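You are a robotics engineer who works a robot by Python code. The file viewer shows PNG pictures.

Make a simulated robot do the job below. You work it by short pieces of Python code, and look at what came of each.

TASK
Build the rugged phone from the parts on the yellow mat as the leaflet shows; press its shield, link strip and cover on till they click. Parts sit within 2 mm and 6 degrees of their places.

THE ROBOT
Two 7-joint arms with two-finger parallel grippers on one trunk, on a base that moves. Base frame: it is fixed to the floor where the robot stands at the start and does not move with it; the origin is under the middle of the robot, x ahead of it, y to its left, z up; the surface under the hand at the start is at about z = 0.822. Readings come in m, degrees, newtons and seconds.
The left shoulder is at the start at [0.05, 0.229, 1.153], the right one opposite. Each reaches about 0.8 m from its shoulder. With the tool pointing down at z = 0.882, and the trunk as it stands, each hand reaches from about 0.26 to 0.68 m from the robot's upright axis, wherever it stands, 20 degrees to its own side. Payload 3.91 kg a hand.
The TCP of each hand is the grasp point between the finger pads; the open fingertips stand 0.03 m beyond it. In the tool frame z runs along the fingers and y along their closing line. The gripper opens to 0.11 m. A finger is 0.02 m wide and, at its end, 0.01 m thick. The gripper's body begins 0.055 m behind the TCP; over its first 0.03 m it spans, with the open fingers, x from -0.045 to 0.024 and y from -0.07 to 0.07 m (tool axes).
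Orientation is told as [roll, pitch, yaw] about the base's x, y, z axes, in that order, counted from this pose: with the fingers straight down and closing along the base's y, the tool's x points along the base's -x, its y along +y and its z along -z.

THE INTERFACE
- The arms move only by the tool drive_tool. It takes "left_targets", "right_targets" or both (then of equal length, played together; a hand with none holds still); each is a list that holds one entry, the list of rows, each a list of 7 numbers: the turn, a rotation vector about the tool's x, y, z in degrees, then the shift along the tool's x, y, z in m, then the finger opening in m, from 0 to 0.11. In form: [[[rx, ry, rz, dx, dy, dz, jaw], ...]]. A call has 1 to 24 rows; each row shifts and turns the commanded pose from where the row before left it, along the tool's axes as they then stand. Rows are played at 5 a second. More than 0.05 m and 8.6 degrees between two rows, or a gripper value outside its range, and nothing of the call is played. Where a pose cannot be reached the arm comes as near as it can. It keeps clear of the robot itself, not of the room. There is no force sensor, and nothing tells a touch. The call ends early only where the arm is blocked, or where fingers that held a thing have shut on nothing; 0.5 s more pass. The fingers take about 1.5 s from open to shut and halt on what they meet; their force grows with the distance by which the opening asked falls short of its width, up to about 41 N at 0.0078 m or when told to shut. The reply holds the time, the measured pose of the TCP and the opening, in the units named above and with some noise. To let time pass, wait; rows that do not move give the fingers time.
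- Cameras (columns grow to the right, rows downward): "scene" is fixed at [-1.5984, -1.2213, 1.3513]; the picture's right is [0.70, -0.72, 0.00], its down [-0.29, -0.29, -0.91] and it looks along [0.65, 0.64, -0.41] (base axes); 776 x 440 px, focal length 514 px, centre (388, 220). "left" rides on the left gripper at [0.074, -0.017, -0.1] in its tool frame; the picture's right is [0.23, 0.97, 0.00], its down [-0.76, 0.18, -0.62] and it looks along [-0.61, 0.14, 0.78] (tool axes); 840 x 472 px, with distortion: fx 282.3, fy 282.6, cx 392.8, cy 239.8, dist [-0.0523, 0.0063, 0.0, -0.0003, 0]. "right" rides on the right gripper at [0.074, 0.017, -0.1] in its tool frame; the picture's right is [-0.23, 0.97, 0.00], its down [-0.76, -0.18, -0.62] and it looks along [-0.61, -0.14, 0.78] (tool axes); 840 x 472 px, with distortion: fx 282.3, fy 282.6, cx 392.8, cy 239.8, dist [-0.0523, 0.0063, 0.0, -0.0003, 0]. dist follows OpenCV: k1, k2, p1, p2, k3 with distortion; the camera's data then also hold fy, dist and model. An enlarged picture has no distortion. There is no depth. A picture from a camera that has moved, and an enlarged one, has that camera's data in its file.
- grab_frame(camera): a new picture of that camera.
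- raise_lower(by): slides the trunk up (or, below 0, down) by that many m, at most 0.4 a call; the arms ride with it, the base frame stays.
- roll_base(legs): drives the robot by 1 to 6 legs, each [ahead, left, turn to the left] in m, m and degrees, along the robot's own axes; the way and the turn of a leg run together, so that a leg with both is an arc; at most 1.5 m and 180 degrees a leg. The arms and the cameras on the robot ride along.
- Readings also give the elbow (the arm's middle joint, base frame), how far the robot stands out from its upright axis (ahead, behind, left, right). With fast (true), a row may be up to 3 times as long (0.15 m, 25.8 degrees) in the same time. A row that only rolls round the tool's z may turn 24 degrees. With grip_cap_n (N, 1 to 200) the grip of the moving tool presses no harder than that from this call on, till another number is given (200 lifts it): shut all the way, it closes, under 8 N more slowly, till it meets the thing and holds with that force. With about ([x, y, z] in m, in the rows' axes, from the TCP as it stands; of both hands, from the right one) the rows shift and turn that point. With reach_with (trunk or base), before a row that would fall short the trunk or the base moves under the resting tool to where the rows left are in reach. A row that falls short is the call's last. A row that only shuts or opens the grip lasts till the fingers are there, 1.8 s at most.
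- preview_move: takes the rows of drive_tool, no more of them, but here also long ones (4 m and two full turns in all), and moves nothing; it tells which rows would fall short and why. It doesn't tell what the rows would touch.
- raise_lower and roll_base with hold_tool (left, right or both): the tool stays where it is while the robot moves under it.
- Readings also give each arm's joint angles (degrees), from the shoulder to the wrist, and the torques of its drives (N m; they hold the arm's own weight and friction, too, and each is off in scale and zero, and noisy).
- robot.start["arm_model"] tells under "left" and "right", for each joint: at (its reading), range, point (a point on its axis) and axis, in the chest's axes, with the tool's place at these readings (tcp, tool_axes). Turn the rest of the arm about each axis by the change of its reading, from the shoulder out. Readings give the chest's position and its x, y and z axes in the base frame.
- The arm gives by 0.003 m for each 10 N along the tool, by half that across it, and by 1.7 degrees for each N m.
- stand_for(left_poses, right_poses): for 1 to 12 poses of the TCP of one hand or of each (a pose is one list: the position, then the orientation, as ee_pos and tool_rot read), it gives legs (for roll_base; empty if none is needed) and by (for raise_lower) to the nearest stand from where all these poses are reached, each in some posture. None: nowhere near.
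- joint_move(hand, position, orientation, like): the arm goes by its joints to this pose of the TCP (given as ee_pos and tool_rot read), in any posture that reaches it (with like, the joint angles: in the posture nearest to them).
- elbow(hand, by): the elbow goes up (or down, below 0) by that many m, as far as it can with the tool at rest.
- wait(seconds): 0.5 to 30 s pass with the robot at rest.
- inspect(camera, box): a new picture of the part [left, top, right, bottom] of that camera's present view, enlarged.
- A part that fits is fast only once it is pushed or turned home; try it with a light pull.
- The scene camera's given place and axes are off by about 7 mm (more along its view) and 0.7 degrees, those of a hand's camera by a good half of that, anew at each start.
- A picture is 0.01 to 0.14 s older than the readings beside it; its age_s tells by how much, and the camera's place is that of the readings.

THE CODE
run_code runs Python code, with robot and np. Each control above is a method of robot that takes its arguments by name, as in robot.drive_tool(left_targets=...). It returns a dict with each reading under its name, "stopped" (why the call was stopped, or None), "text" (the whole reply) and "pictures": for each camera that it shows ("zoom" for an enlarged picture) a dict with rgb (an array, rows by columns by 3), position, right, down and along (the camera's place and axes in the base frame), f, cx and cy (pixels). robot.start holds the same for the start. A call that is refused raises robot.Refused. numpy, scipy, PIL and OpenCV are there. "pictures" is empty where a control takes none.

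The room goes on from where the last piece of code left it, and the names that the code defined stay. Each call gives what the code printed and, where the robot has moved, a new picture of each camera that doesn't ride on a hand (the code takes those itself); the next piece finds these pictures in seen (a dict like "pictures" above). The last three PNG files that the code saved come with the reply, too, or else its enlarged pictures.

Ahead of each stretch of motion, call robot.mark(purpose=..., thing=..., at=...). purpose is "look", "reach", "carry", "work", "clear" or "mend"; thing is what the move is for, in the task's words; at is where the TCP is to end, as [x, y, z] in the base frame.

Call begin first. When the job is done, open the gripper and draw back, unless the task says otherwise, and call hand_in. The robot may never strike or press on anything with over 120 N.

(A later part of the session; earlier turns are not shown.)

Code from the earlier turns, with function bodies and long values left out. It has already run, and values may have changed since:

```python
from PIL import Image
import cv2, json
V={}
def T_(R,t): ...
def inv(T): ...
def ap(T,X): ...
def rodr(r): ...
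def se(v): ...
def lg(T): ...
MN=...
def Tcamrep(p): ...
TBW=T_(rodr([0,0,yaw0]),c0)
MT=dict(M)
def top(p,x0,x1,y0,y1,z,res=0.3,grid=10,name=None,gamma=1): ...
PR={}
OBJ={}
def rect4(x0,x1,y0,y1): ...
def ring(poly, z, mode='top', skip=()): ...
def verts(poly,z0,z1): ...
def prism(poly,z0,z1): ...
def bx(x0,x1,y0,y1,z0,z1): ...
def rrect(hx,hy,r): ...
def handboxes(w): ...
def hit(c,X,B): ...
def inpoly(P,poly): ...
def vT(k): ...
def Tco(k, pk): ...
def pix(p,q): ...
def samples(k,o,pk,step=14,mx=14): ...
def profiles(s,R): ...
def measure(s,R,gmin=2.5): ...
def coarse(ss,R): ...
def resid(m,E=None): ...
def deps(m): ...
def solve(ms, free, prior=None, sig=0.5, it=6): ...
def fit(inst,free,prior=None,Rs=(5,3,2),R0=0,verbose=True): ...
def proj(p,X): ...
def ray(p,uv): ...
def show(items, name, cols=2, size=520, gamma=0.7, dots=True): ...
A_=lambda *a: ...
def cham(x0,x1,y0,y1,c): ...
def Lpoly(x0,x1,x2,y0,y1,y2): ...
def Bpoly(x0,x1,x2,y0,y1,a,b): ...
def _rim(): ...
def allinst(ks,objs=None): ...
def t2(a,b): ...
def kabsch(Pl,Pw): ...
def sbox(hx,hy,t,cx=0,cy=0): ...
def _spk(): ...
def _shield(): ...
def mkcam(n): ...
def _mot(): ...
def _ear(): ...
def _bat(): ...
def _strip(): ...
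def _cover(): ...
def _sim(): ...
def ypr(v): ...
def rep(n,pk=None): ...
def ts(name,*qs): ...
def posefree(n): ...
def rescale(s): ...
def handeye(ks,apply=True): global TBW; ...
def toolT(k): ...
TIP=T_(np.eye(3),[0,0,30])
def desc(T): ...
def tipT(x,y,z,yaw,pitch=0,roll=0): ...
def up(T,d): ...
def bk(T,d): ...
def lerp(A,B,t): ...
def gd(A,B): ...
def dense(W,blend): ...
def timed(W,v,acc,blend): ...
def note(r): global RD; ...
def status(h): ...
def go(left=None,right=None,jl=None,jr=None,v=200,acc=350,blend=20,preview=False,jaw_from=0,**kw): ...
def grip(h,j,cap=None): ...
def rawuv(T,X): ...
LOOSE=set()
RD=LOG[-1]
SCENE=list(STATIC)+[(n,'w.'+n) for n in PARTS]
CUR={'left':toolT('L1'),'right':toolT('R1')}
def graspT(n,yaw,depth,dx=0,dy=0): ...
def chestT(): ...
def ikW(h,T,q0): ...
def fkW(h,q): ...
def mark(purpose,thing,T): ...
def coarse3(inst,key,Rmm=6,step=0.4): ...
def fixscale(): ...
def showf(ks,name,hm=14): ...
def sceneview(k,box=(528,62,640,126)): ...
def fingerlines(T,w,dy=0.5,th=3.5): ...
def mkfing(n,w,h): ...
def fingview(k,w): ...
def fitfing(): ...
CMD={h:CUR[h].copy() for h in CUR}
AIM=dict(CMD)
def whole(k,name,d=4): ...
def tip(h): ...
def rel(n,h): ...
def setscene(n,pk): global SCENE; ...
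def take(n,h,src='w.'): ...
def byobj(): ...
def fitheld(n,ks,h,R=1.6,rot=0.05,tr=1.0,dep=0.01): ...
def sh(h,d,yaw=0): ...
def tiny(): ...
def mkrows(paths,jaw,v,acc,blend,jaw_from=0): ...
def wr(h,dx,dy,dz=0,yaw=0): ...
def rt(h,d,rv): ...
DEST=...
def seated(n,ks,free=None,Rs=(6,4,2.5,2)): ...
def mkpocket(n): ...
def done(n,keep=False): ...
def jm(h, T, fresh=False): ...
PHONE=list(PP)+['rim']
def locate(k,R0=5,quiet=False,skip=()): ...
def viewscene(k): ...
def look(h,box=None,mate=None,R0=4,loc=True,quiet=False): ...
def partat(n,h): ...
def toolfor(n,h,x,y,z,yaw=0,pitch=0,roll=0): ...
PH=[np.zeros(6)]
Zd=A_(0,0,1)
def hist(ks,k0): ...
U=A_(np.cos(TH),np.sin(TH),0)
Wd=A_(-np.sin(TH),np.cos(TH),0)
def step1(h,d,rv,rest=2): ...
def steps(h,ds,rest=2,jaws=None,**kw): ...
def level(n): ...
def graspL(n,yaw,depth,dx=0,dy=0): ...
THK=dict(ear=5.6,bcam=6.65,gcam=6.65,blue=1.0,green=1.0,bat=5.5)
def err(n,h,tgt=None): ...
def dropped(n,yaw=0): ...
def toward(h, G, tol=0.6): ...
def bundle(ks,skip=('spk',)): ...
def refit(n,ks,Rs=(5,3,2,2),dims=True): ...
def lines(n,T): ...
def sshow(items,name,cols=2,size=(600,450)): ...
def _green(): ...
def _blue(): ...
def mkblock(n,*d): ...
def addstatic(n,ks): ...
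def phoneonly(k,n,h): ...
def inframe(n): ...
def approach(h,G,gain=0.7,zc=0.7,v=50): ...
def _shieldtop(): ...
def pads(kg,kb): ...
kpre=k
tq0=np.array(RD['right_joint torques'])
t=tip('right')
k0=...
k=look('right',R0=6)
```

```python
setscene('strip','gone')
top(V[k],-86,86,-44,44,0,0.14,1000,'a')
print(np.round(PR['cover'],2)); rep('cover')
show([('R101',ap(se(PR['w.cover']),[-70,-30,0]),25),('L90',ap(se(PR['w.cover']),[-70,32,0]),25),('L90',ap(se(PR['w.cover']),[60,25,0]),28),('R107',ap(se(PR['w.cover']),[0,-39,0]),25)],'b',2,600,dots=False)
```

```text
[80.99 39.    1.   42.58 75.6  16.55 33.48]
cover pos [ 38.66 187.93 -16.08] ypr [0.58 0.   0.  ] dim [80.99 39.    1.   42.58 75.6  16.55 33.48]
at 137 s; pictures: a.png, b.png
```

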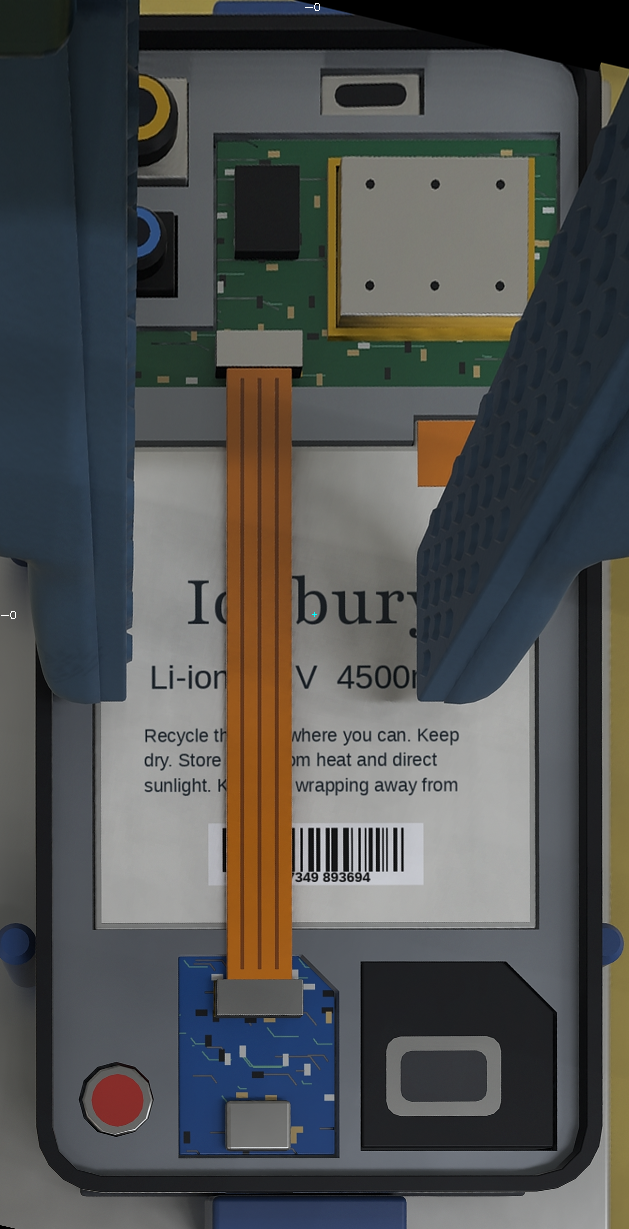

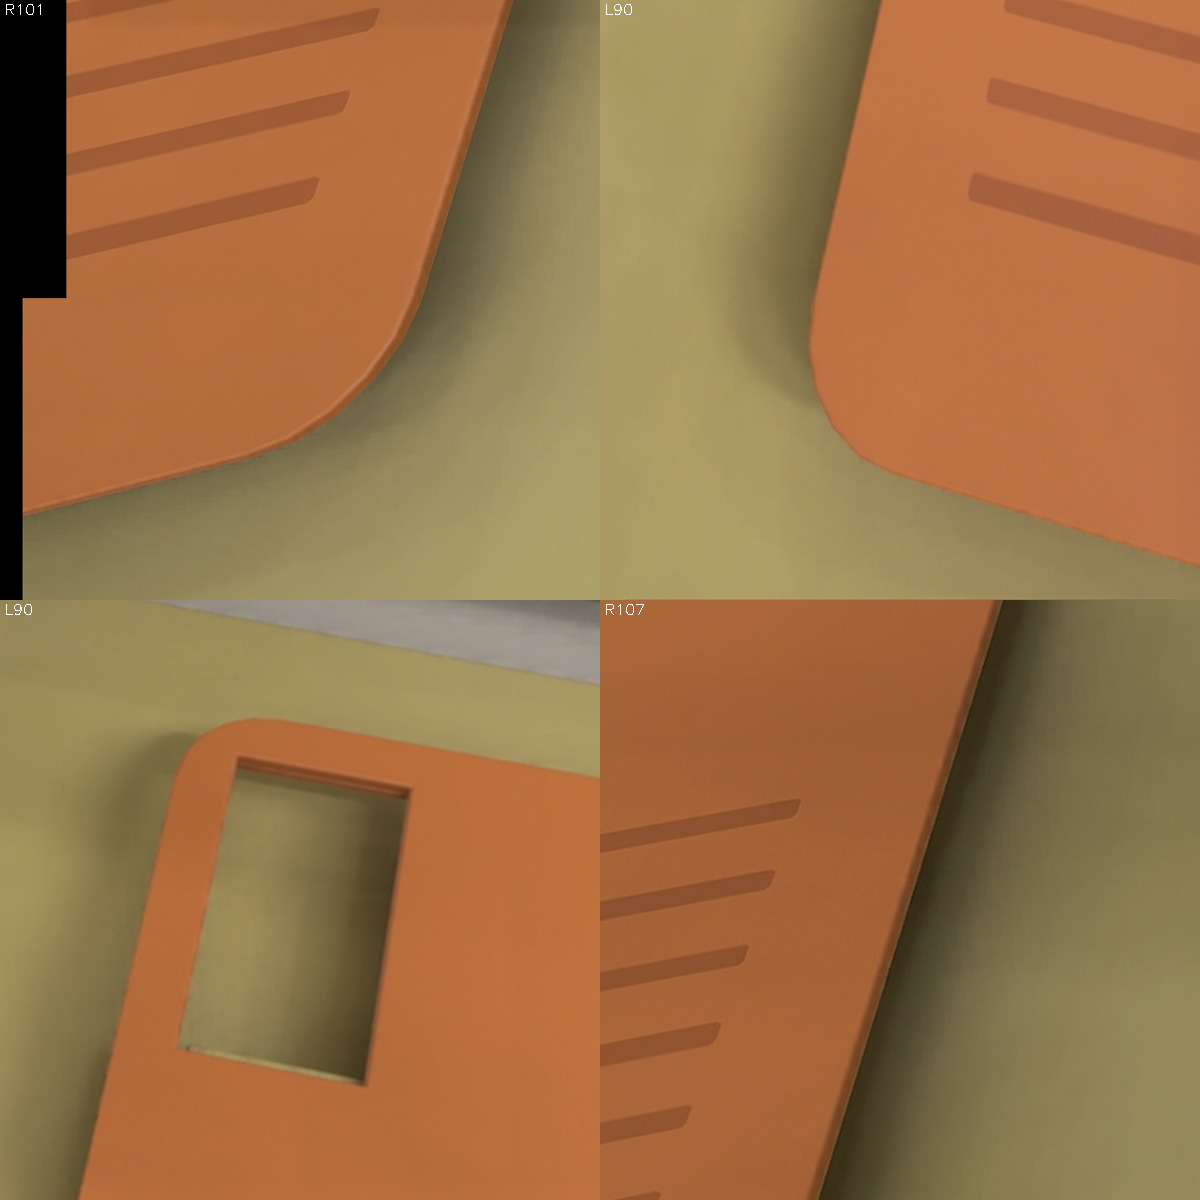

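```python
Gc=graspL('cover',0,1.1,-2.7,0); print(desc(Gc))
PRt=[tipT(-8,0,36,0),tipT(0,-300,85,0)]
PL=[up(Gc,26),up(Gc,9)]
go(left=PL,right=PRt,preview=True)
mark('reach','cover',Gc)
# the right hand leads, so that the two hands never come closer than they are now
rows,n=mkrows({'left':PL,'right':PRt},{},200,350,20)
tl=timed([CUR['left']]+PL,200,350,20)[1]; tr=timed([CUR['right']]+PRt,200,350,20)[1]
print([round(float(tl(f)[1,3]-tr(f)[1,3])) for f in np.linspace(0,1,11)])
go(left=PL,right=PRt)
k=look('left',box=[60,0,740,320],R0=6); byobj(); rel('cover','left')
whole(k,'a')
```

```text
tip [ 35.96 187.9  -17.18] ypr [0.58 0.   0.  ]
13 rows: every row is in reach
[225, 226, 240, 275, 310, 343, 376, 413, 452, 478, 488]
left read tip [ 35.74 187.17  -8.73] ypr [ 0.89  0.   -0.1 ] w 88.0 q [  88   41 -104   98  -94   74 -122] t 139.8
right read tip [  -1.72 -301.79   84.07] ypr [0.09 0.1  0.3 ] w 40.0 q [  92   64  -93  108  -89   88 -136] t 139.8
L108 n 184/195 med 0.24 in1 0.87 tip [ 35.63 187.96 -10.09] ypr [ 0.85  0.08 -0.15] | vs aim [-0.33  0.06 -1.9 ] [-0.15  0.08  0.27] | vs cmd [-0.5   0.36 -1.05] | frame yaw,x,y [ 0.06  0.21 -0.14]
{'rim': (48, 0.12), 'screw': (10, 0.23), 'mat': (30, 0.89), 'cover': (62, 0.23), 'bkE': (22, 0.49), 'pM': (12, 0.18)}
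tool in cover tip [-3.03  0.07  6.  ] ypr [ 0.27  0.08 -0.15]
at 140 s; pictures: scene, z.png, a.png
```

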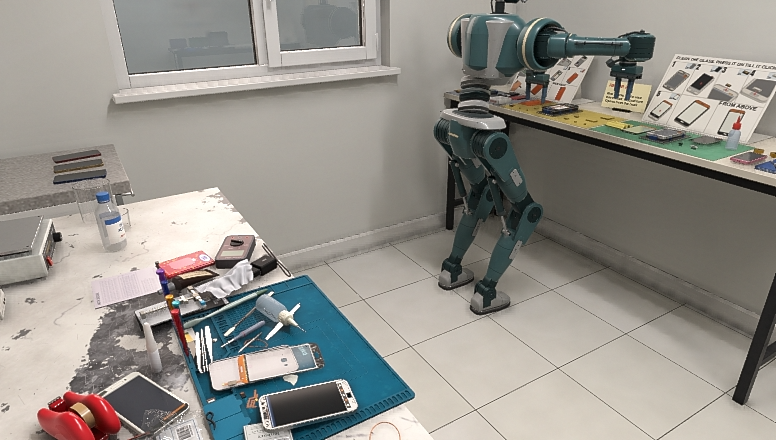

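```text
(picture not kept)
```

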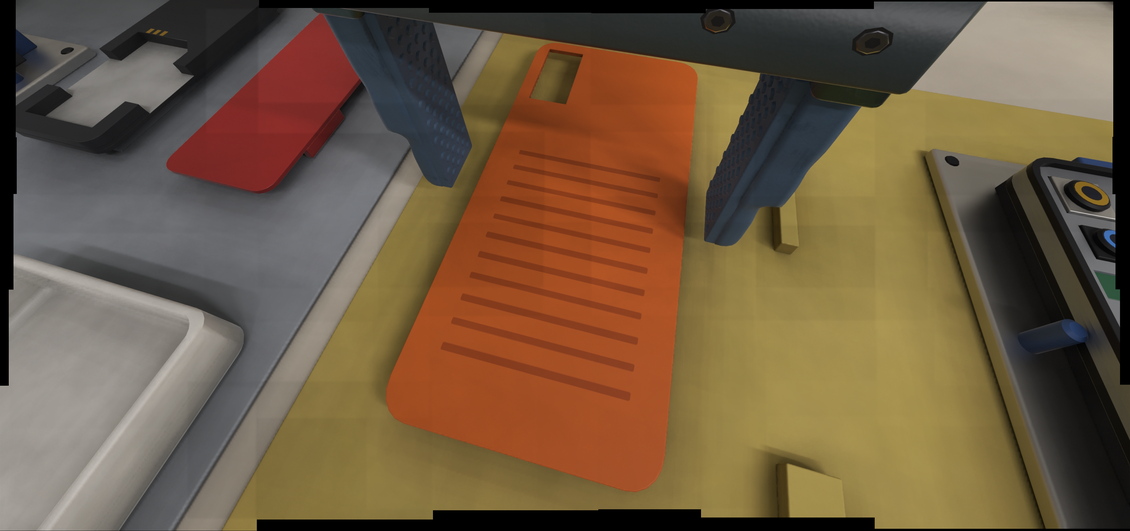

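```python
BX=[60,0,740,320]
steps('left',[[0,0,-4.3],[0,0,-2.8]])
k0=k; k=look('left',box=BX); rel('cover','left'); hist([k],k0)
```

```text
left read tip [ 35.47 188.24 -15.73] ypr [ 0.79  0.   -0.1 ] w 88.0 q [  87   41 -105   97  -95   74 -122] t 140.7
L109 n 144/157 med 0.18 in1 0.81 tip [ 35.73 187.65 -17.12] ypr [ 0.82  0.04 -0.15] | vs aim [ 0.1  -0.31  0.07] [-0.   -0.04 -0.03] | vs cmd [-0.44  0.02 -0.98] | frame yaw,x,y [ 0.07  0.22 -0.14]
tool in cover tip [-2.94 -0.25 -1.03] ypr [ 0.24  0.04 -0.15]
L109 uwz act [-0.23 -0.23 -7.03] [-0.03 -0.02 -0.03] cmd [ 0.04 -0.02 -7.1 ] [ 0.  0. -0.] [13.17, 0.52, 6.14, 1.39, -0.09, 0.0, -0.03]
at 141 s; pictures: scene, z.png
```

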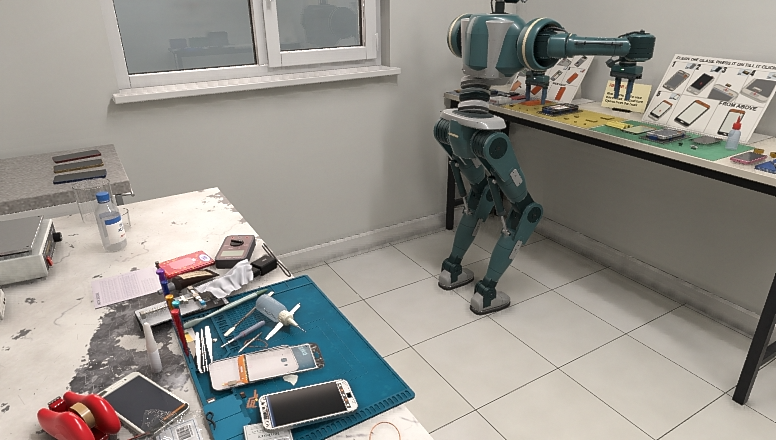

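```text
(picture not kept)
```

```python
grip('left',74.5,cap=8)
Tb=CUR['left'].copy()
LOOSE.add('cover'); k0=k; k=look('left',box=BX,R0=0); hist([k],k0); byobj()
PR['w0.cover']=PR['w.cover'].copy()
fit([(k,'cover','w.cover')],{'w.cover':[2,3,4,5]},Rs=(10,6,3,2)); rep('cover'); rel('cover','left')
take('cover','left'); viewscene(k)
show([(k,ap(se(PR['w.cover']),[-3,39,0]),18),(k,ap(se(PR['w.cover']),[-3,-39,0]),18)],'b',2,600)
```

```text
left read tip [ 35.83 188.85 -15.63] ypr [ 0.59  0.   -0.1 ] w 77.7 q [  87   41 -105   97  -95   74 -122] t 141.7
L110 n 81/102 med 0.18 in1 0.67 tip [ 36.29 188.1  -17.31] ypr [ 0.44  0.09 -0.23] | vs aim [ 0.66  0.14 -0.12] [-0.08  0.01 -0.41] | vs cmd [ 0.12  0.47 -1.17] | frame yaw,x,y [ 0.09  0.23 -0.12]
L110 uwz act [ 0.73 -0.25 -0.19] [-0.    0.09 -0.38] cmd [0. 0. 0.] [0. 0. 0.] [13.14, 0.02, 5.98, 1.45, -0.07, -0.01, 0.0]
{'rim': (33, 0.13), 'screw': (9, 0.13), 'mat': (18, 2.04), 'bkE': (21, 0.39)}
fit n 50/60 med 0.15 in1 0.92
cover pos [ 38.89 188.18 -16.42] ypr [0.48 0.   0.  ] dim [80.99 39.    1.   42.58 75.6  16.55 33.48]
tool in cover tip [-2.6  -0.05 -0.88] ypr [-0.04  0.09 -0.23]
at 142 s; pictures: scene, z.png, b.png
```

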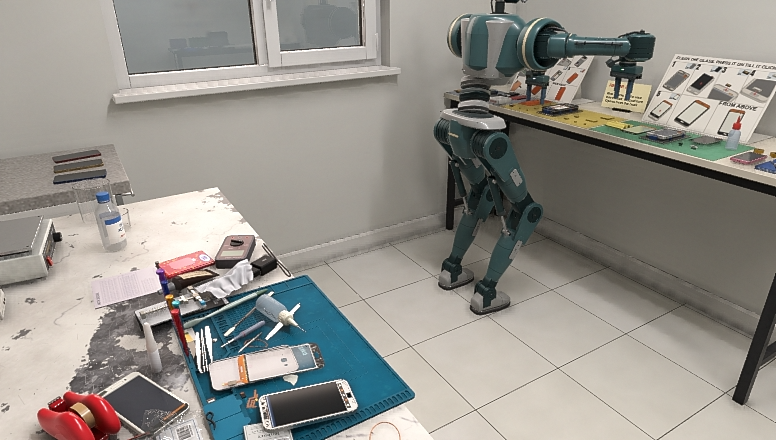

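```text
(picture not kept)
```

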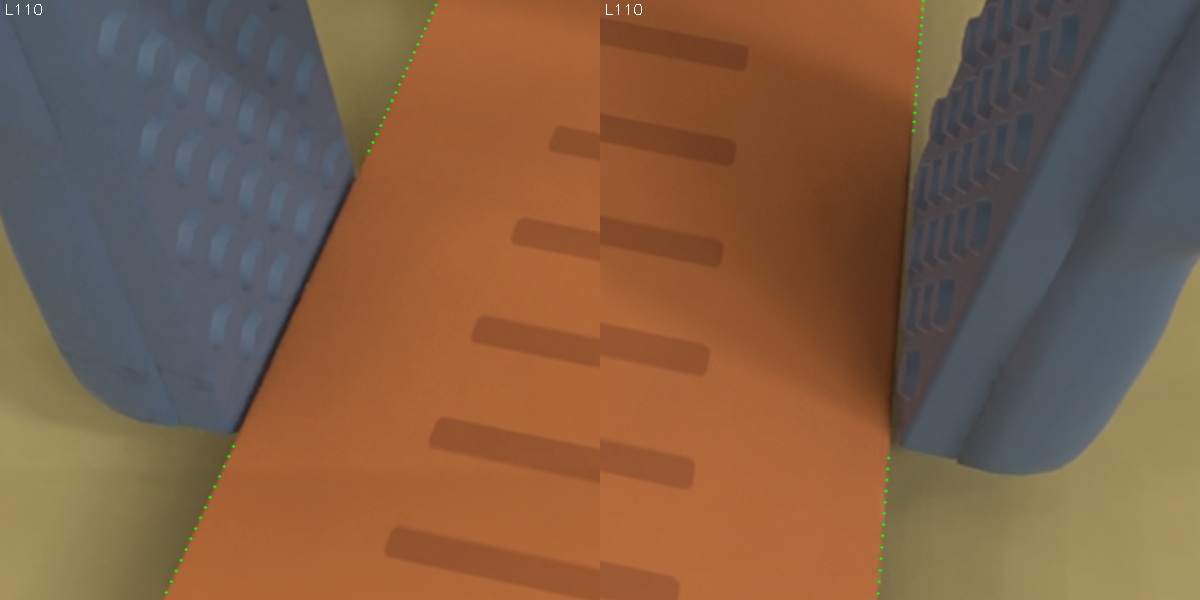

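```python
PH[0]=PR['ph.R107'].copy(); SC_open=list(SCENE)
for n in PHONE: setscene(n,'gone')
print(SCENE)
DEST['cover']=(0,0,3.5,None); THK['cover']=2.0
G=toolfor('cover','left',0,0,4.6,0); print(desc(G))
mark('carry','cover',G)
go(left=[up(CUR['left'],42),up(G,22),up(G,8.5)],blend=16,v=170,acc=300)
k=look('left',box=BX,R0=6); byobj(); fitheld('cover',[k],'left',R=0,rot=0.5,dep=0.2); err('cover','left')
whole(k,'a')
```

```text
[('screw', None), ('mat', None), ('body', None), ('sim', 'w.sim'), ('bkA', None), ('bkB', None), ('bkC', None), ('bkD', None), ('bkE', None), ('cover', '@l.cover')]
tip [-2.4  -0.17  3.72] ypr [ 0.02  0.09 -0.23]
left read tip [-2.03 -1.07 10.87] ypr [0.09 0.   0.1 ] w 77.6 q [  88   13 -101   92  -92   78 -101] t 144.2
L111 n 130/140 med 0.26 in1 0.79 tip [-1.78 -0.67 10.88] ypr [0.07 0.07 0.06] | vs aim [ 0.62 -0.5  -1.33] [ 0.29 -0.01  0.05] | vs cmd [ 0.47  0.19 -1.42] | frame yaw,x,y [ 0.06  0.2  -0.12]
{'screw': (16, 0.17), 'mat': (29, 0.21), 'bkA': (74, 0.29), 'bkB': (5, 1.98), 'bkE': (6, 0.39)}
held n 51/61 med 0.10 in1 0.84 | tool in part tip [-2.56 -0.01 -0.84] ypr [-0.05  0.05 -0.4 ]
part in frame [ 0.58 -0.54 11.72] ypr [0.06 0.02 0.46]
part in frame [ 0.58 -0.54 11.72] ypr [0.06 0.02 0.46]
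bottom err xyz [ 0.58 -0.53  9.72] uw [-0.15 -0.77]
at 144 s; pictures: scene, z.png, a.png
```

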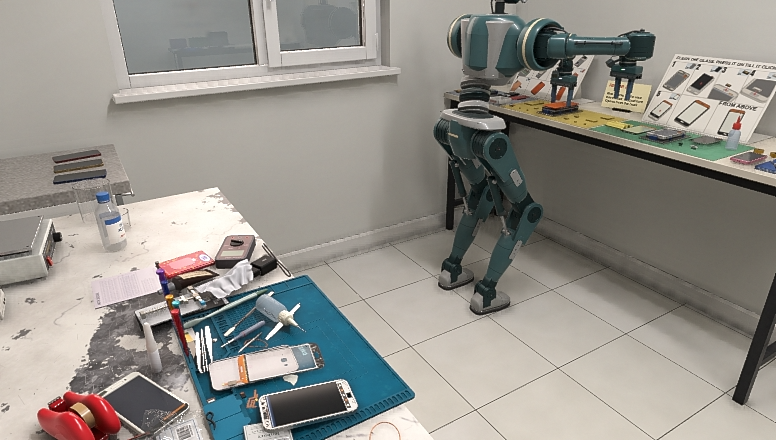

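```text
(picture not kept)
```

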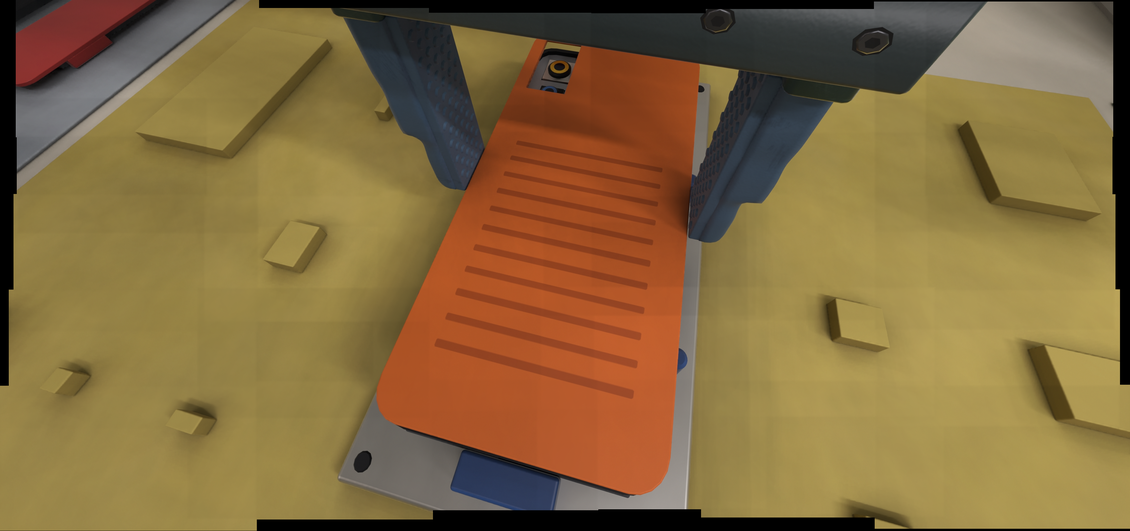

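```python
print({a[1]:round(float(b),3) for a,b in solve.sd.items()})
locate(k,0); print({a[1]:round(float(b),3) for a,b in solve.sd.items()})
Ph=se(PH[0]); L=list(lines('rim',Ph))+list(lines('gcam',se(PR['p.gcam'])))
show([(k,A_(68,25,2),16,L),(k,A_(68,25,2),16),(k,A_(-83,30,0),14,L),(k,A_(-83,-25,0),14,L)],'b',2,620)
```

```text
{0: 0.053, 1: 0.125, 2: 0.536, 3: 0.019, 4: 0.059, 5: 0.106}
L111 n 131/140 med 0.25 in1 0.79 tip [-1.78 -0.67 10.88] ypr [0.07 0.07 0.06] | vs aim [ 0.62 -0.5  -1.33] [ 0.29 -0.02  0.05] | vs cmd [ 0.47  0.19 -1.42] | frame yaw,x,y [ 0.06  0.2  -0.12]
{0: 0.06, 1: 0.06, 2: 0.038, 3: 0.234, 4: 0.118, 5: 0.074}
at 144 s; pictures: b.png
```

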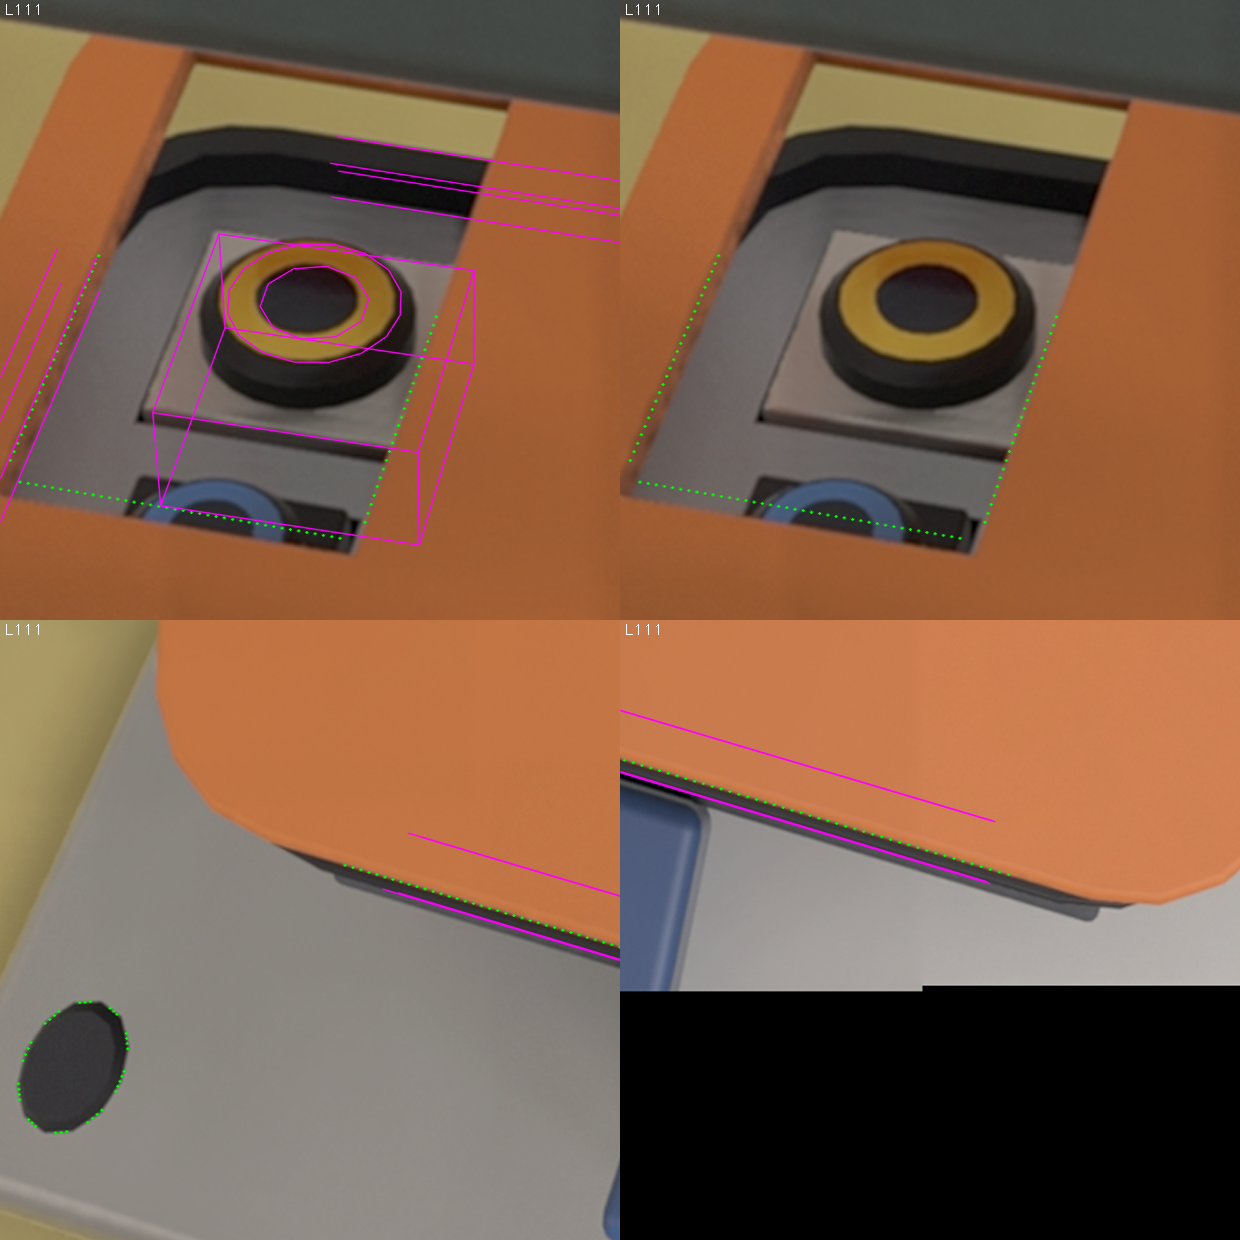

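```python
pk='@l.cover'; P0=PR[pk].copy()
for pit in (0.5,1.0,1.5):
    PR[pk]=lg(se(P0)@se(A_(0,pit,0,0,0,0))); fitheld('cover',[k],'left',R=0,rot=1.0,dep=0.1)
err('cover','left')
show([(k,A_(68,25,2),16),(k,A_(-70,35,10),14),(k,A_(-70,-35,10),14),(k,A_(55,-39,10),14)],'b',2,620)
```

```text
held n 51/60 med 0.18 in1 0.90 | tool in part tip [-2.56 -0.2  -0.85] ypr [-0.05 -0.52  0.97]
part in frame [ 0.58 -0.34 11.71] ypr [ 0.05  0.59 -0.91]
held n 51/60 med 0.17 in1 0.90 | tool in part tip [-2.56 -0.2  -0.85] ypr [-0.05 -0.53  0.96]
part in frame [ 0.58 -0.34 11.71] ypr [ 0.05  0.6  -0.89]
held n 51/60 med 0.17 in1 0.90 | tool in part tip [-2.56 -0.2  -0.85] ypr [-0.05 -0.54  0.94]
part in frame [ 0.58 -0.34 11.71] ypr [ 0.05  0.61 -0.88]
part in frame [ 0.58 -0.34 11.71] ypr [ 0.05  0.61 -0.88]
bottom err xyz [ 0.56 -0.37  9.71] uw [-0.03 -0.67]
at 144 s; pictures: b.png
```

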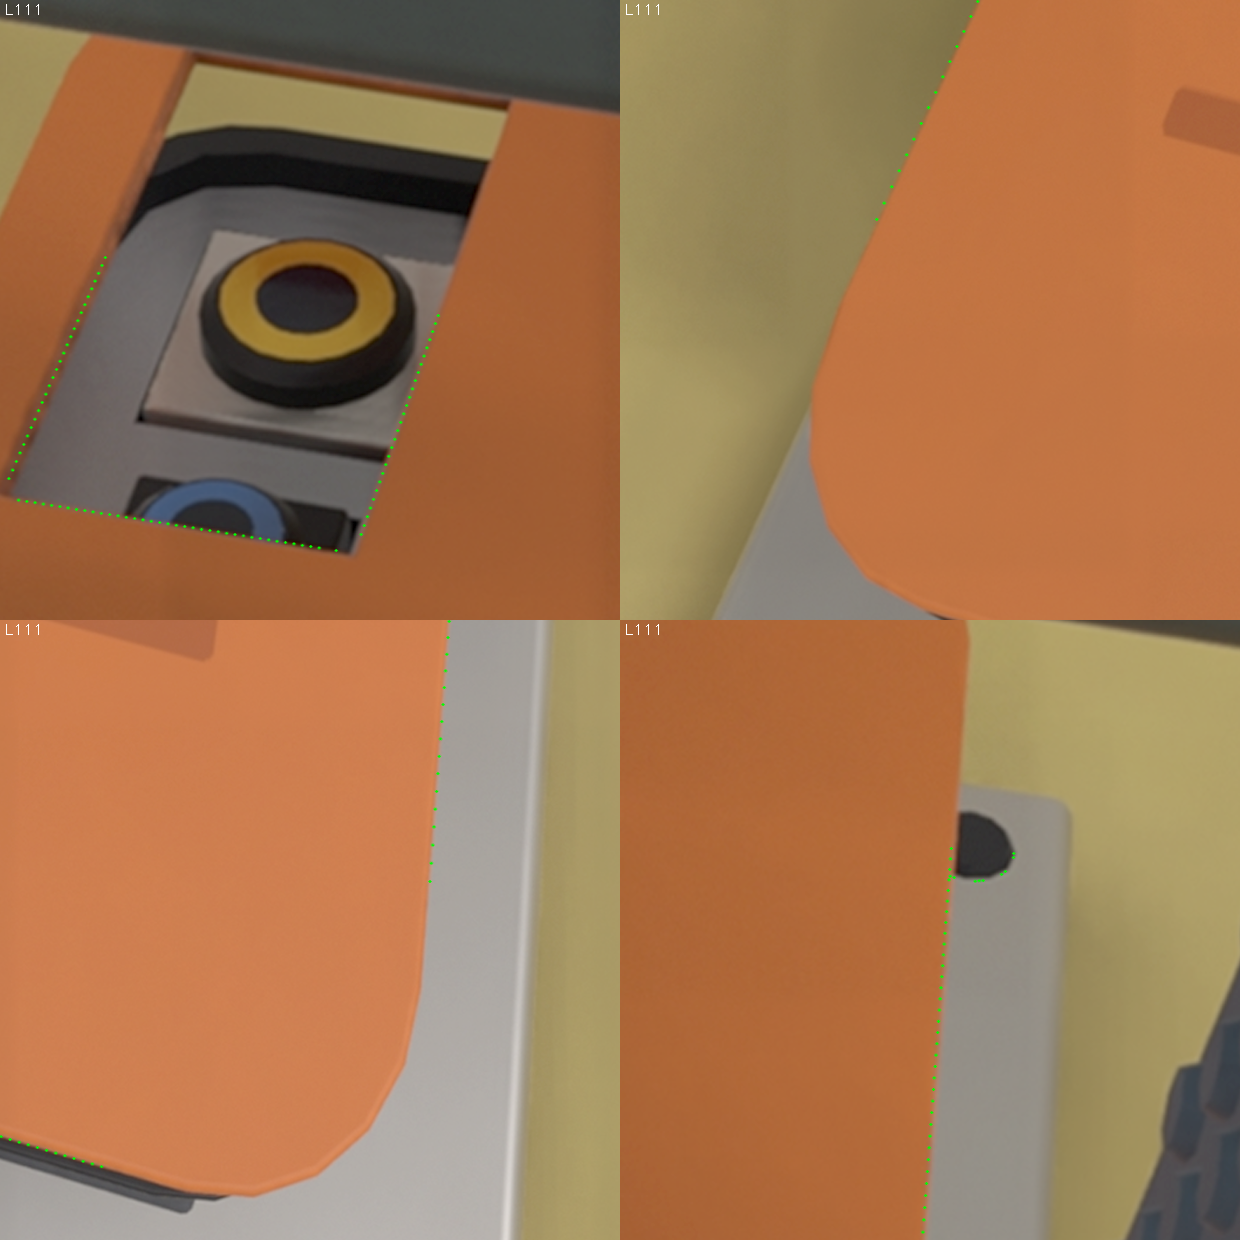

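```python
def shiftpatch(ka,kb,Xtool,h,r=60):
    q=ap(inv(MT[h]),np.atleast_2d(Xtool)); out=[]
    for kk in(ka,kb):
        u,v=pix(V[kk],q)[0]; im=cv2.getRectSubPix(V[kk]['rgb'],(2*r,2*r),(float(u),float(v))); out.append(im)
    return out
ims=[]
for X in ([42.6,25,0],[20,28,0],[20,-28,0],[-58,28,0],[-58,-28,0]):
    a,b=shiftpatch('L110','L111',ap(se(P0),X),'left'); ims.append(np.vstack([a[::-1,::-1],b[::-1,::-1]]))
im=cv2.resize(np.hstack(ims),None,fx=2.4,fy=2.4,interpolation=cv2.INTER_CUBIC)
for j in range(2): im[int(144+288*j),::3]=(0,255,0)
for j in range(5): im[::3,int(144+288*j)]=(0,255,0)
Image.fromarray(im).save('b.png')
```

```text
at 144 s; pictures: b.png
```

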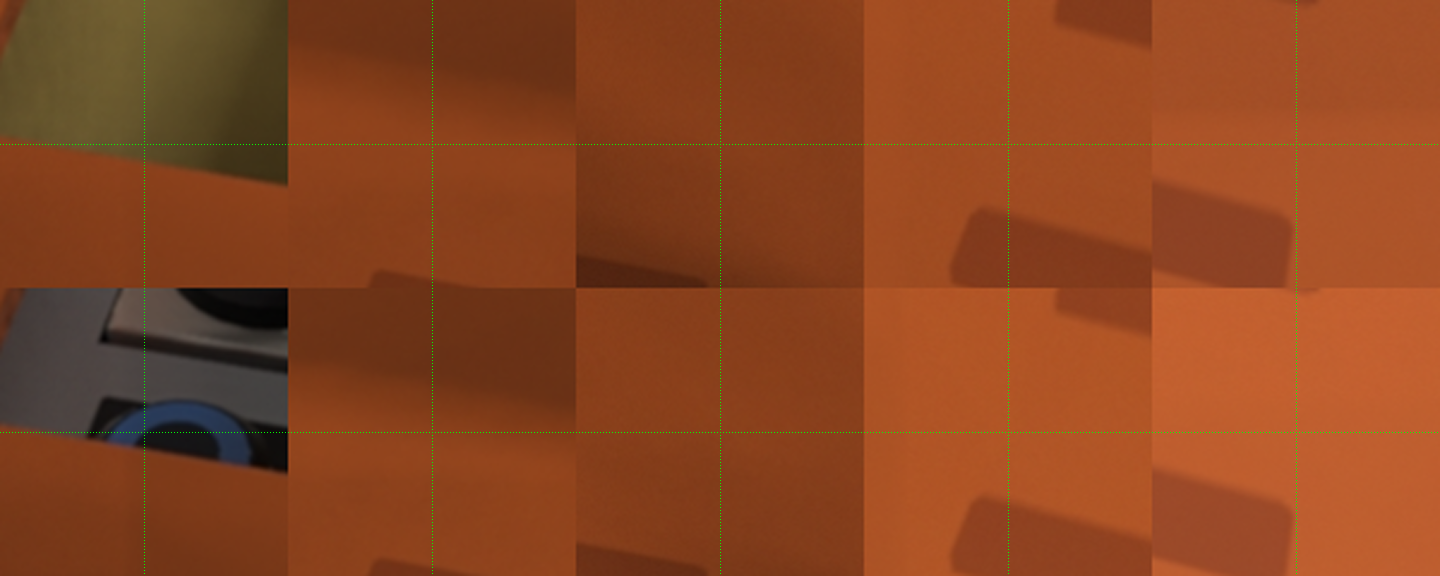

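```python
PR['cover'][3]=41.5
PR[pk]=lg(inv(toolT('L110'))@se(PR['w.cover'])); fitheld('cover',[k],'left',R=0); err('cover','left')
steps('left',[0.7*Wd+0.1*U-3.2*Zd,-2.0*Zd])
k0=k; k=look('left',box=BX); byobj(); fitheld('cover',[k],'left',R=0); err('cover','left'); hist([k],k0)
```

```text
held n 61/61 med 0.19 in1 0.87 | tool in part tip [-2.57 -0.04 -0.88] ypr [-0.04  0.1  -0.24]
part in frame [ 0.58 -0.52 11.77] ypr [ 0.05 -0.03  0.3 ]
part in frame [ 0.58 -0.52 11.77] ypr [ 0.05 -0.03  0.3 ]
bottom err xyz [ 0.59 -0.51  9.77] uw [-0.13 -0.76]
left read tip [-2.37 -1.37  6.27] ypr [0.09 0.   0.1 ] w 77.6 q [  88   13 -102   92  -92   78 -101] t 145.1
L112 n 118/140 med 0.30 in1 0.84 tip [-2.3  -0.39  5.95] ypr [ 0.02 -0.3  -0.12] | vs aim [ 0.03 -0.16  0.27] [-0.18 -0.37 -0.05] | vs cmd [ 0.48  0.03 -1.15] | frame yaw,x,y [ 0.06  0.2  -0.12]
{'screw': (14, 0.19), 'mat': (17, 1.23), 'bkA': (75, 0.26), 'bkB': (7, 0.09), 'bkE': (5, 0.67)}
held n 61/61 med 0.25 in1 0.90 | tool in part tip [-2.57 -0.03 -0.88] ypr [-0.04  0.1  -0.25]
part in frame [ 0.06 -0.24  6.85] ypr [-0.   -0.4   0.13]
part in frame [ 0.06 -0.24  6.85] ypr [-0.   -0.4   0.13]
bottom err xyz [ 0.07 -0.23  4.85] uw [-0.16 -0.18]
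L112 uwz act [-0.04  0.81 -4.93] [-0.41 -0.03 -0.05] cmd [ 0.11  0.68 -5.2 ] [0. 0. 0.] [13.69, -0.34, 6.47, 1.13, -0.14, -0.1, -0.03]
at 145 s; pictures: scene, z.png
```

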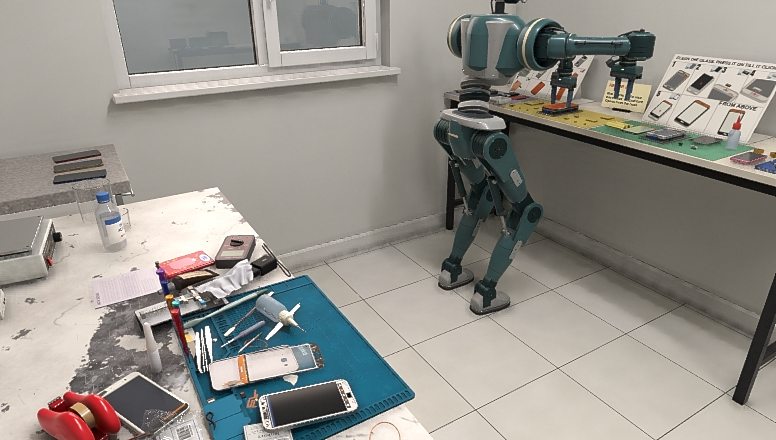

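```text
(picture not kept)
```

```python
show([('R107',A_(-88,0,-4),24),('L111',A_(-88,0,-4),24),('R94',A_(-88,0,-4),24),('R97',A_(-88,0,-4),24)],'b',2,620,dots=False)
top(V['R107'],-105,-70,-58,58,-4,0.1,5,'a')
```

```text
at 145 s; pictures: b.png, a.png
```

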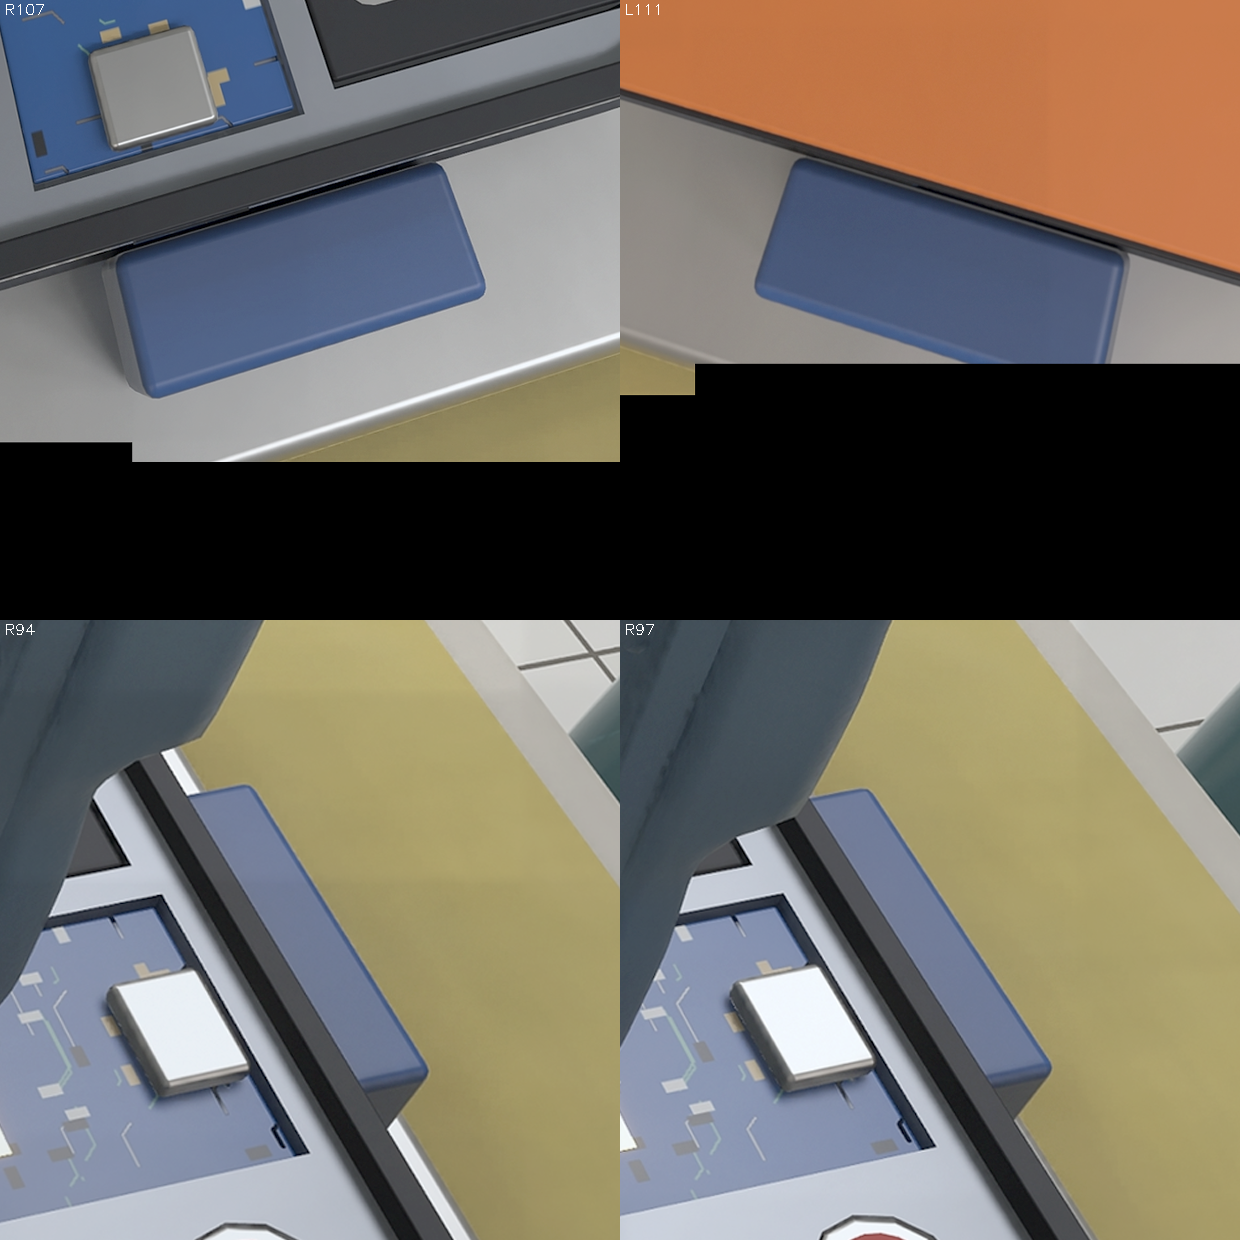

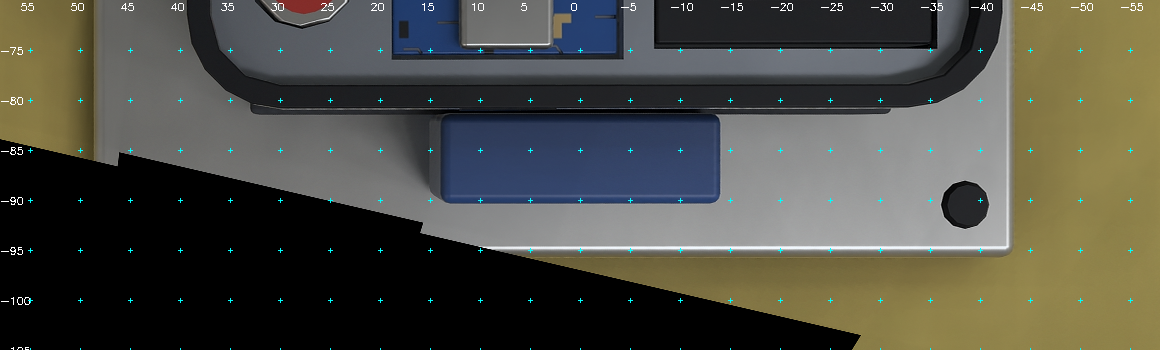

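```python
PR['stop']=A_(-90.3,-81.3,-14,14,-4.8)
def _stop():
    a,b,c,d,z=PR['stop']; u=[0,0,1]
    return np.array([np.r_[a,c+1.5,z,a,d-1.5,z,u,u,0],np.r_[a+1.5,c,z,b-1.5,c,z,u,u,0],np.r_[a+1.5,d,z,b-1.5,d,z,u,u,0]],float),[],None
OBJ['stop']=_stop; ksR=['R101','R102','R103','R104','R107']; addstatic('stop',ksR+['L111','L112'])
fit([(kk,'stop',None) for kk in ksR],{'stop':[0,2,3]},Rs=(4,2.5,2)); print(PR['stop'])
def Rrep(kk): h=V[kk]['cam']; return (inv(TBW)@Tcamrep(V[kk])@inv(MN[h])@MT[h])[:3,:3]
def rres(kk): return lg(T_(vT(kk)[:3,:3]@Rrep(kk).T,[0,0,0]))[:3]
for kk in ['L82','L83','L84','L85','L86','L87','L89','L90','L108','L109','L110','L111','L112']: print(kk,np.round(rres(kk),2))
ROFF={'left':np.mean([rres(kk) for kk in ['L82','L83','L84','L85','L86','L87','L89']],0),'right':np.mean([rres(kk) for kk in ksR],0)}
def locate(k,R0=5,quiet=False,skip=()):
    h=V[k]['cam']; inst=[i for i in allinst([k]) if (i[2] is None or i[2][0]!='@') and i[1] not in skip and i[1] not in LOOSE]
    if R0:
        T=vT(k); T[:3,:3]=rodr(ROFF[h])@Rrep(k); PR['v.'+k]=lg(T); coarse3(inst,'v.'+k,min(R0,6),0.4)
    pks={i[2] for i in inst if i[1] in PHONE and i[2]}; free={'v.'+k:None}; pk=pks.pop() if pks else None
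    if pk: free[pk]=[2,3,4]; p0=PR[pk].copy()
    pri=lambda:np.r_[(rres(k)-ROFF[h])/0.05,(PR[pk]-p0)/0.1 if pk else []]
    out=fit(inst,free,pri,Rs=(7,4,2.5,2),verbose=False); CUR[h]=toolT(k)
    if pk: PH[0]=PR[pk].copy()
    print(k,out,desc(CUR[h]),'| vs aim',np.round((CUR[h]@TIP-AIM[h]@TIP)[:3,3],2),np.round(lg(CUR[h]@inv(AIM[h]))[:3],2),'| vs cmd',np.round((CUR[h]@TIP-CMD[h]@TIP)[:3,3],2),'| frame yaw,x,y',np.round(PH[0][2:5],2))
for kk in('L111','L112'): locate(kk,2); byobj(); err('cover','left')
```

```text
fit n 70/70 med 0.15 in1 1.00
[-90.3414 -81.3    -14.1029  14.0735  -4.8   ]
L82 [-0.11 -0.01  0.07]
L83 [-0.03  0.14  0.24]
L84 [-0.09 -0.02  0.04]
L85 [-0.09 -0.02  0.04]
L86 [0.05 0.   0.08]
L87 [0.02 0.13 0.12]
L89 [ 0.01  0.15 -0.03]
L90 [-0.1   0.2  -0.16]
L108 [0.08 0.1  0.04]
L109 [-0.08  0.01  0.04]
L110 [-0.07  0.11 -0.03]
L111 [-0.13  0.02  0.04]
L112 [-0.24 -0.38  0.04]
L111 n 139/148 med 0.39 in1 0.77 tip [-1.76 -0.71 10.88] ypr [0.08 0.11 0.09] | vs aim [ 0.57 -0.48  5.19] [0.03 0.04 0.01] | vs cmd [ 1.02 -0.29  3.77] | frame yaw,x,y [ 0.06  0.2  -0.12]
{'screw': (16, 0.2), 'mat': (33, 0.68), 'bkA': (75, 0.33), 'bkB': (1, 2.22), 'bkE': (6, 0.44), 'stop': (8, 0.13)}
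part in frame [ 0.61 -0.56 11.76] ypr [0.05 0.01 0.34]
bottom err xyz [ 0.61 -0.55  9.76] uw [-0.15 -0.8 ]
L112 n 131/147 med 0.36 in1 0.84 tip [-2.06 -0.63  5.79] ypr [0.06 0.11 0.03] | vs aim [ 0.27 -0.4   0.1 ] [-0.04  0.04 -0.01] | vs cmd [ 0.72 -0.21 -1.31] | frame yaw,x,y [ 0.06  0.2  -0.12]
{'screw': (14, 0.21), 'mat': (26, 0.43), 'bkA': (76, 0.41), 'bkB': (1, 2.35), 'bkE': (6, 0.33), 'stop': (8, 0.16)}
part in frame [ 0.3  -0.48  6.67] ypr [0.03 0.   0.28]
bottom err xyz [ 0.3  -0.47  4.67] uw [-0.24 -0.5 ]
at 145 s; pictures: none, as the robot has not moved
```

```python
steps('left',[0.35*Wd+0.15*U-1.9*Zd])
k0=k; k=look('left',box=BX); byobj(); fitheld('cover',[k],'left',R=0); err('cover','left'); hist([k],k0)
```

```text
left read tip [-1.93 -0.44  3.87] ypr [ 0.09 -0.1   0.1 ] w 77.6 q [  88   13 -102   92  -93   78 -101] t 145.8
L113 n 130/147 med 0.30 in1 0.87 tip [-2.13 -0.51  4.66] ypr [0.05 0.   0.  ] | vs aim [ 0.15 -0.19  0.77] [-0.03 -0.1  -0.01] | vs cmd [ 0.86 -0.4  -0.54] | frame yaw,x,y [ 0.06  0.2  -0.12]
{'screw': (14, 0.17), 'mat': (25, 0.41), 'bkA': (73, 0.41), 'bkB': (3, 2.29), 'bkE': (7, 0.32), 'stop': (8, 0.05)}
held n 61/61 med 0.34 in1 0.90 | tool in part tip [-2.56 -0.04 -0.89] ypr [-0.04  0.11 -0.26]
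part in frame [ 0.23 -0.35  5.55] ypr [ 0.03 -0.11  0.27]
part in frame [ 0.23 -0.35  5.55] ypr [ 0.03 -0.11  0.27]
bottom err xyz [ 0.24 -0.34  3.55] uw [-0.17 -0.38]
L113 uwz act [ 0.05  0.17 -1.13] [-0.1  -0.03 -0.01] cmd [ 0.16  0.34 -1.9 ] [ 0.  0. -0.] [13.63, -0.09, 6.39, 1.0, -0.12, -0.09, -0.05]
at 146 s; pictures: scene, z.png
```

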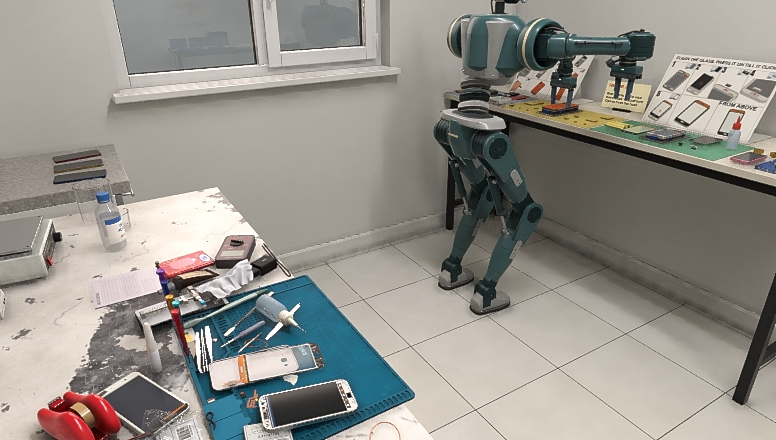

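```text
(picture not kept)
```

```python
grip('left',82)
dropped('cover'); k0=k; k=look('left',box=BX); hist([k],k0)
for z in (4.5,5.0,5.5):
    PR['p.cover']=A_(0,0,0.08,0.35,-0.3,z); seated('cover',[k],free=[2,3,4,5],Rs=(8,5,3,2)); inframe('cover')
kcpre=k; whole(k,'a')
sceneview('Sc1'); sshow([('Sc1',A_(0,-39,0),90)],'b',1,(1200,600))
```

```text
left read tip [-1.93 -0.44  3.87] ypr [ 0.09 -0.1   0.1 ] w 81.7 q [  88   13 -102   92  -93   78 -101] t 146.6
L114 n 123/140 med 0.28 in1 0.92 tip [-2.15 -0.55  4.63] ypr [ 0.05  0.01 -0.  ] | vs aim [ 0.13 -0.23  0.74] [-0.03 -0.1  -0.01] | vs cmd [ 0.84 -0.43 -0.57] | frame yaw,x,y [ 0.06  0.2  -0.12]
L114 uwz act [-0.04 -0.   -0.03] [0.   0.01 0.  ] cmd [0. 0. 0.] [0. 0. 0.] [13.72, 0.04, 6.17, 1.16, -0.11, -0.04, -0.04]
fit n 64/64 med 0.38 in1 0.86
cover pos [ 0.36 -0.35  4.92] ypr [0.1 0.  0. ] dim [80.99 39.    1.   41.5  75.6  16.55 33.48]
cover in frame [ 0.16 -0.23  4.92] [0.04 0.   0.  ]
fit n 64/64 med 0.43 in1 0.86
cover pos [ 0.36 -0.35  4.92] ypr [0.11 0.   0.  ] dim [80.99 39.    1.   41.5  75.6  16.55 33.48]
cover in frame [ 0.16 -0.23  4.92] [0.05 0.   0.  ]
fit n 64/64 med 0.44 in1 0.86
cover pos [ 0.36 -0.35  4.92] ypr [0.11 0.   0.  ] dim [80.99 39.    1.   41.5  75.6  16.55 33.48]
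cover in frame [ 0.16 -0.23  4.92] [0.05 0.   0.  ]
at 147 s; pictures: scene, z.png, a.png, b.png
```

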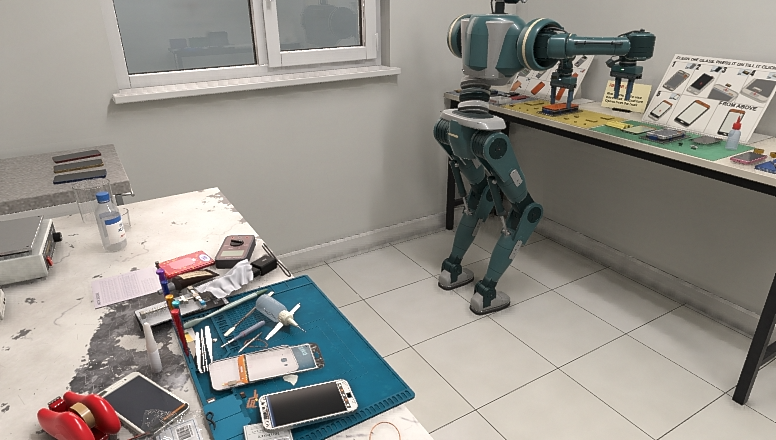

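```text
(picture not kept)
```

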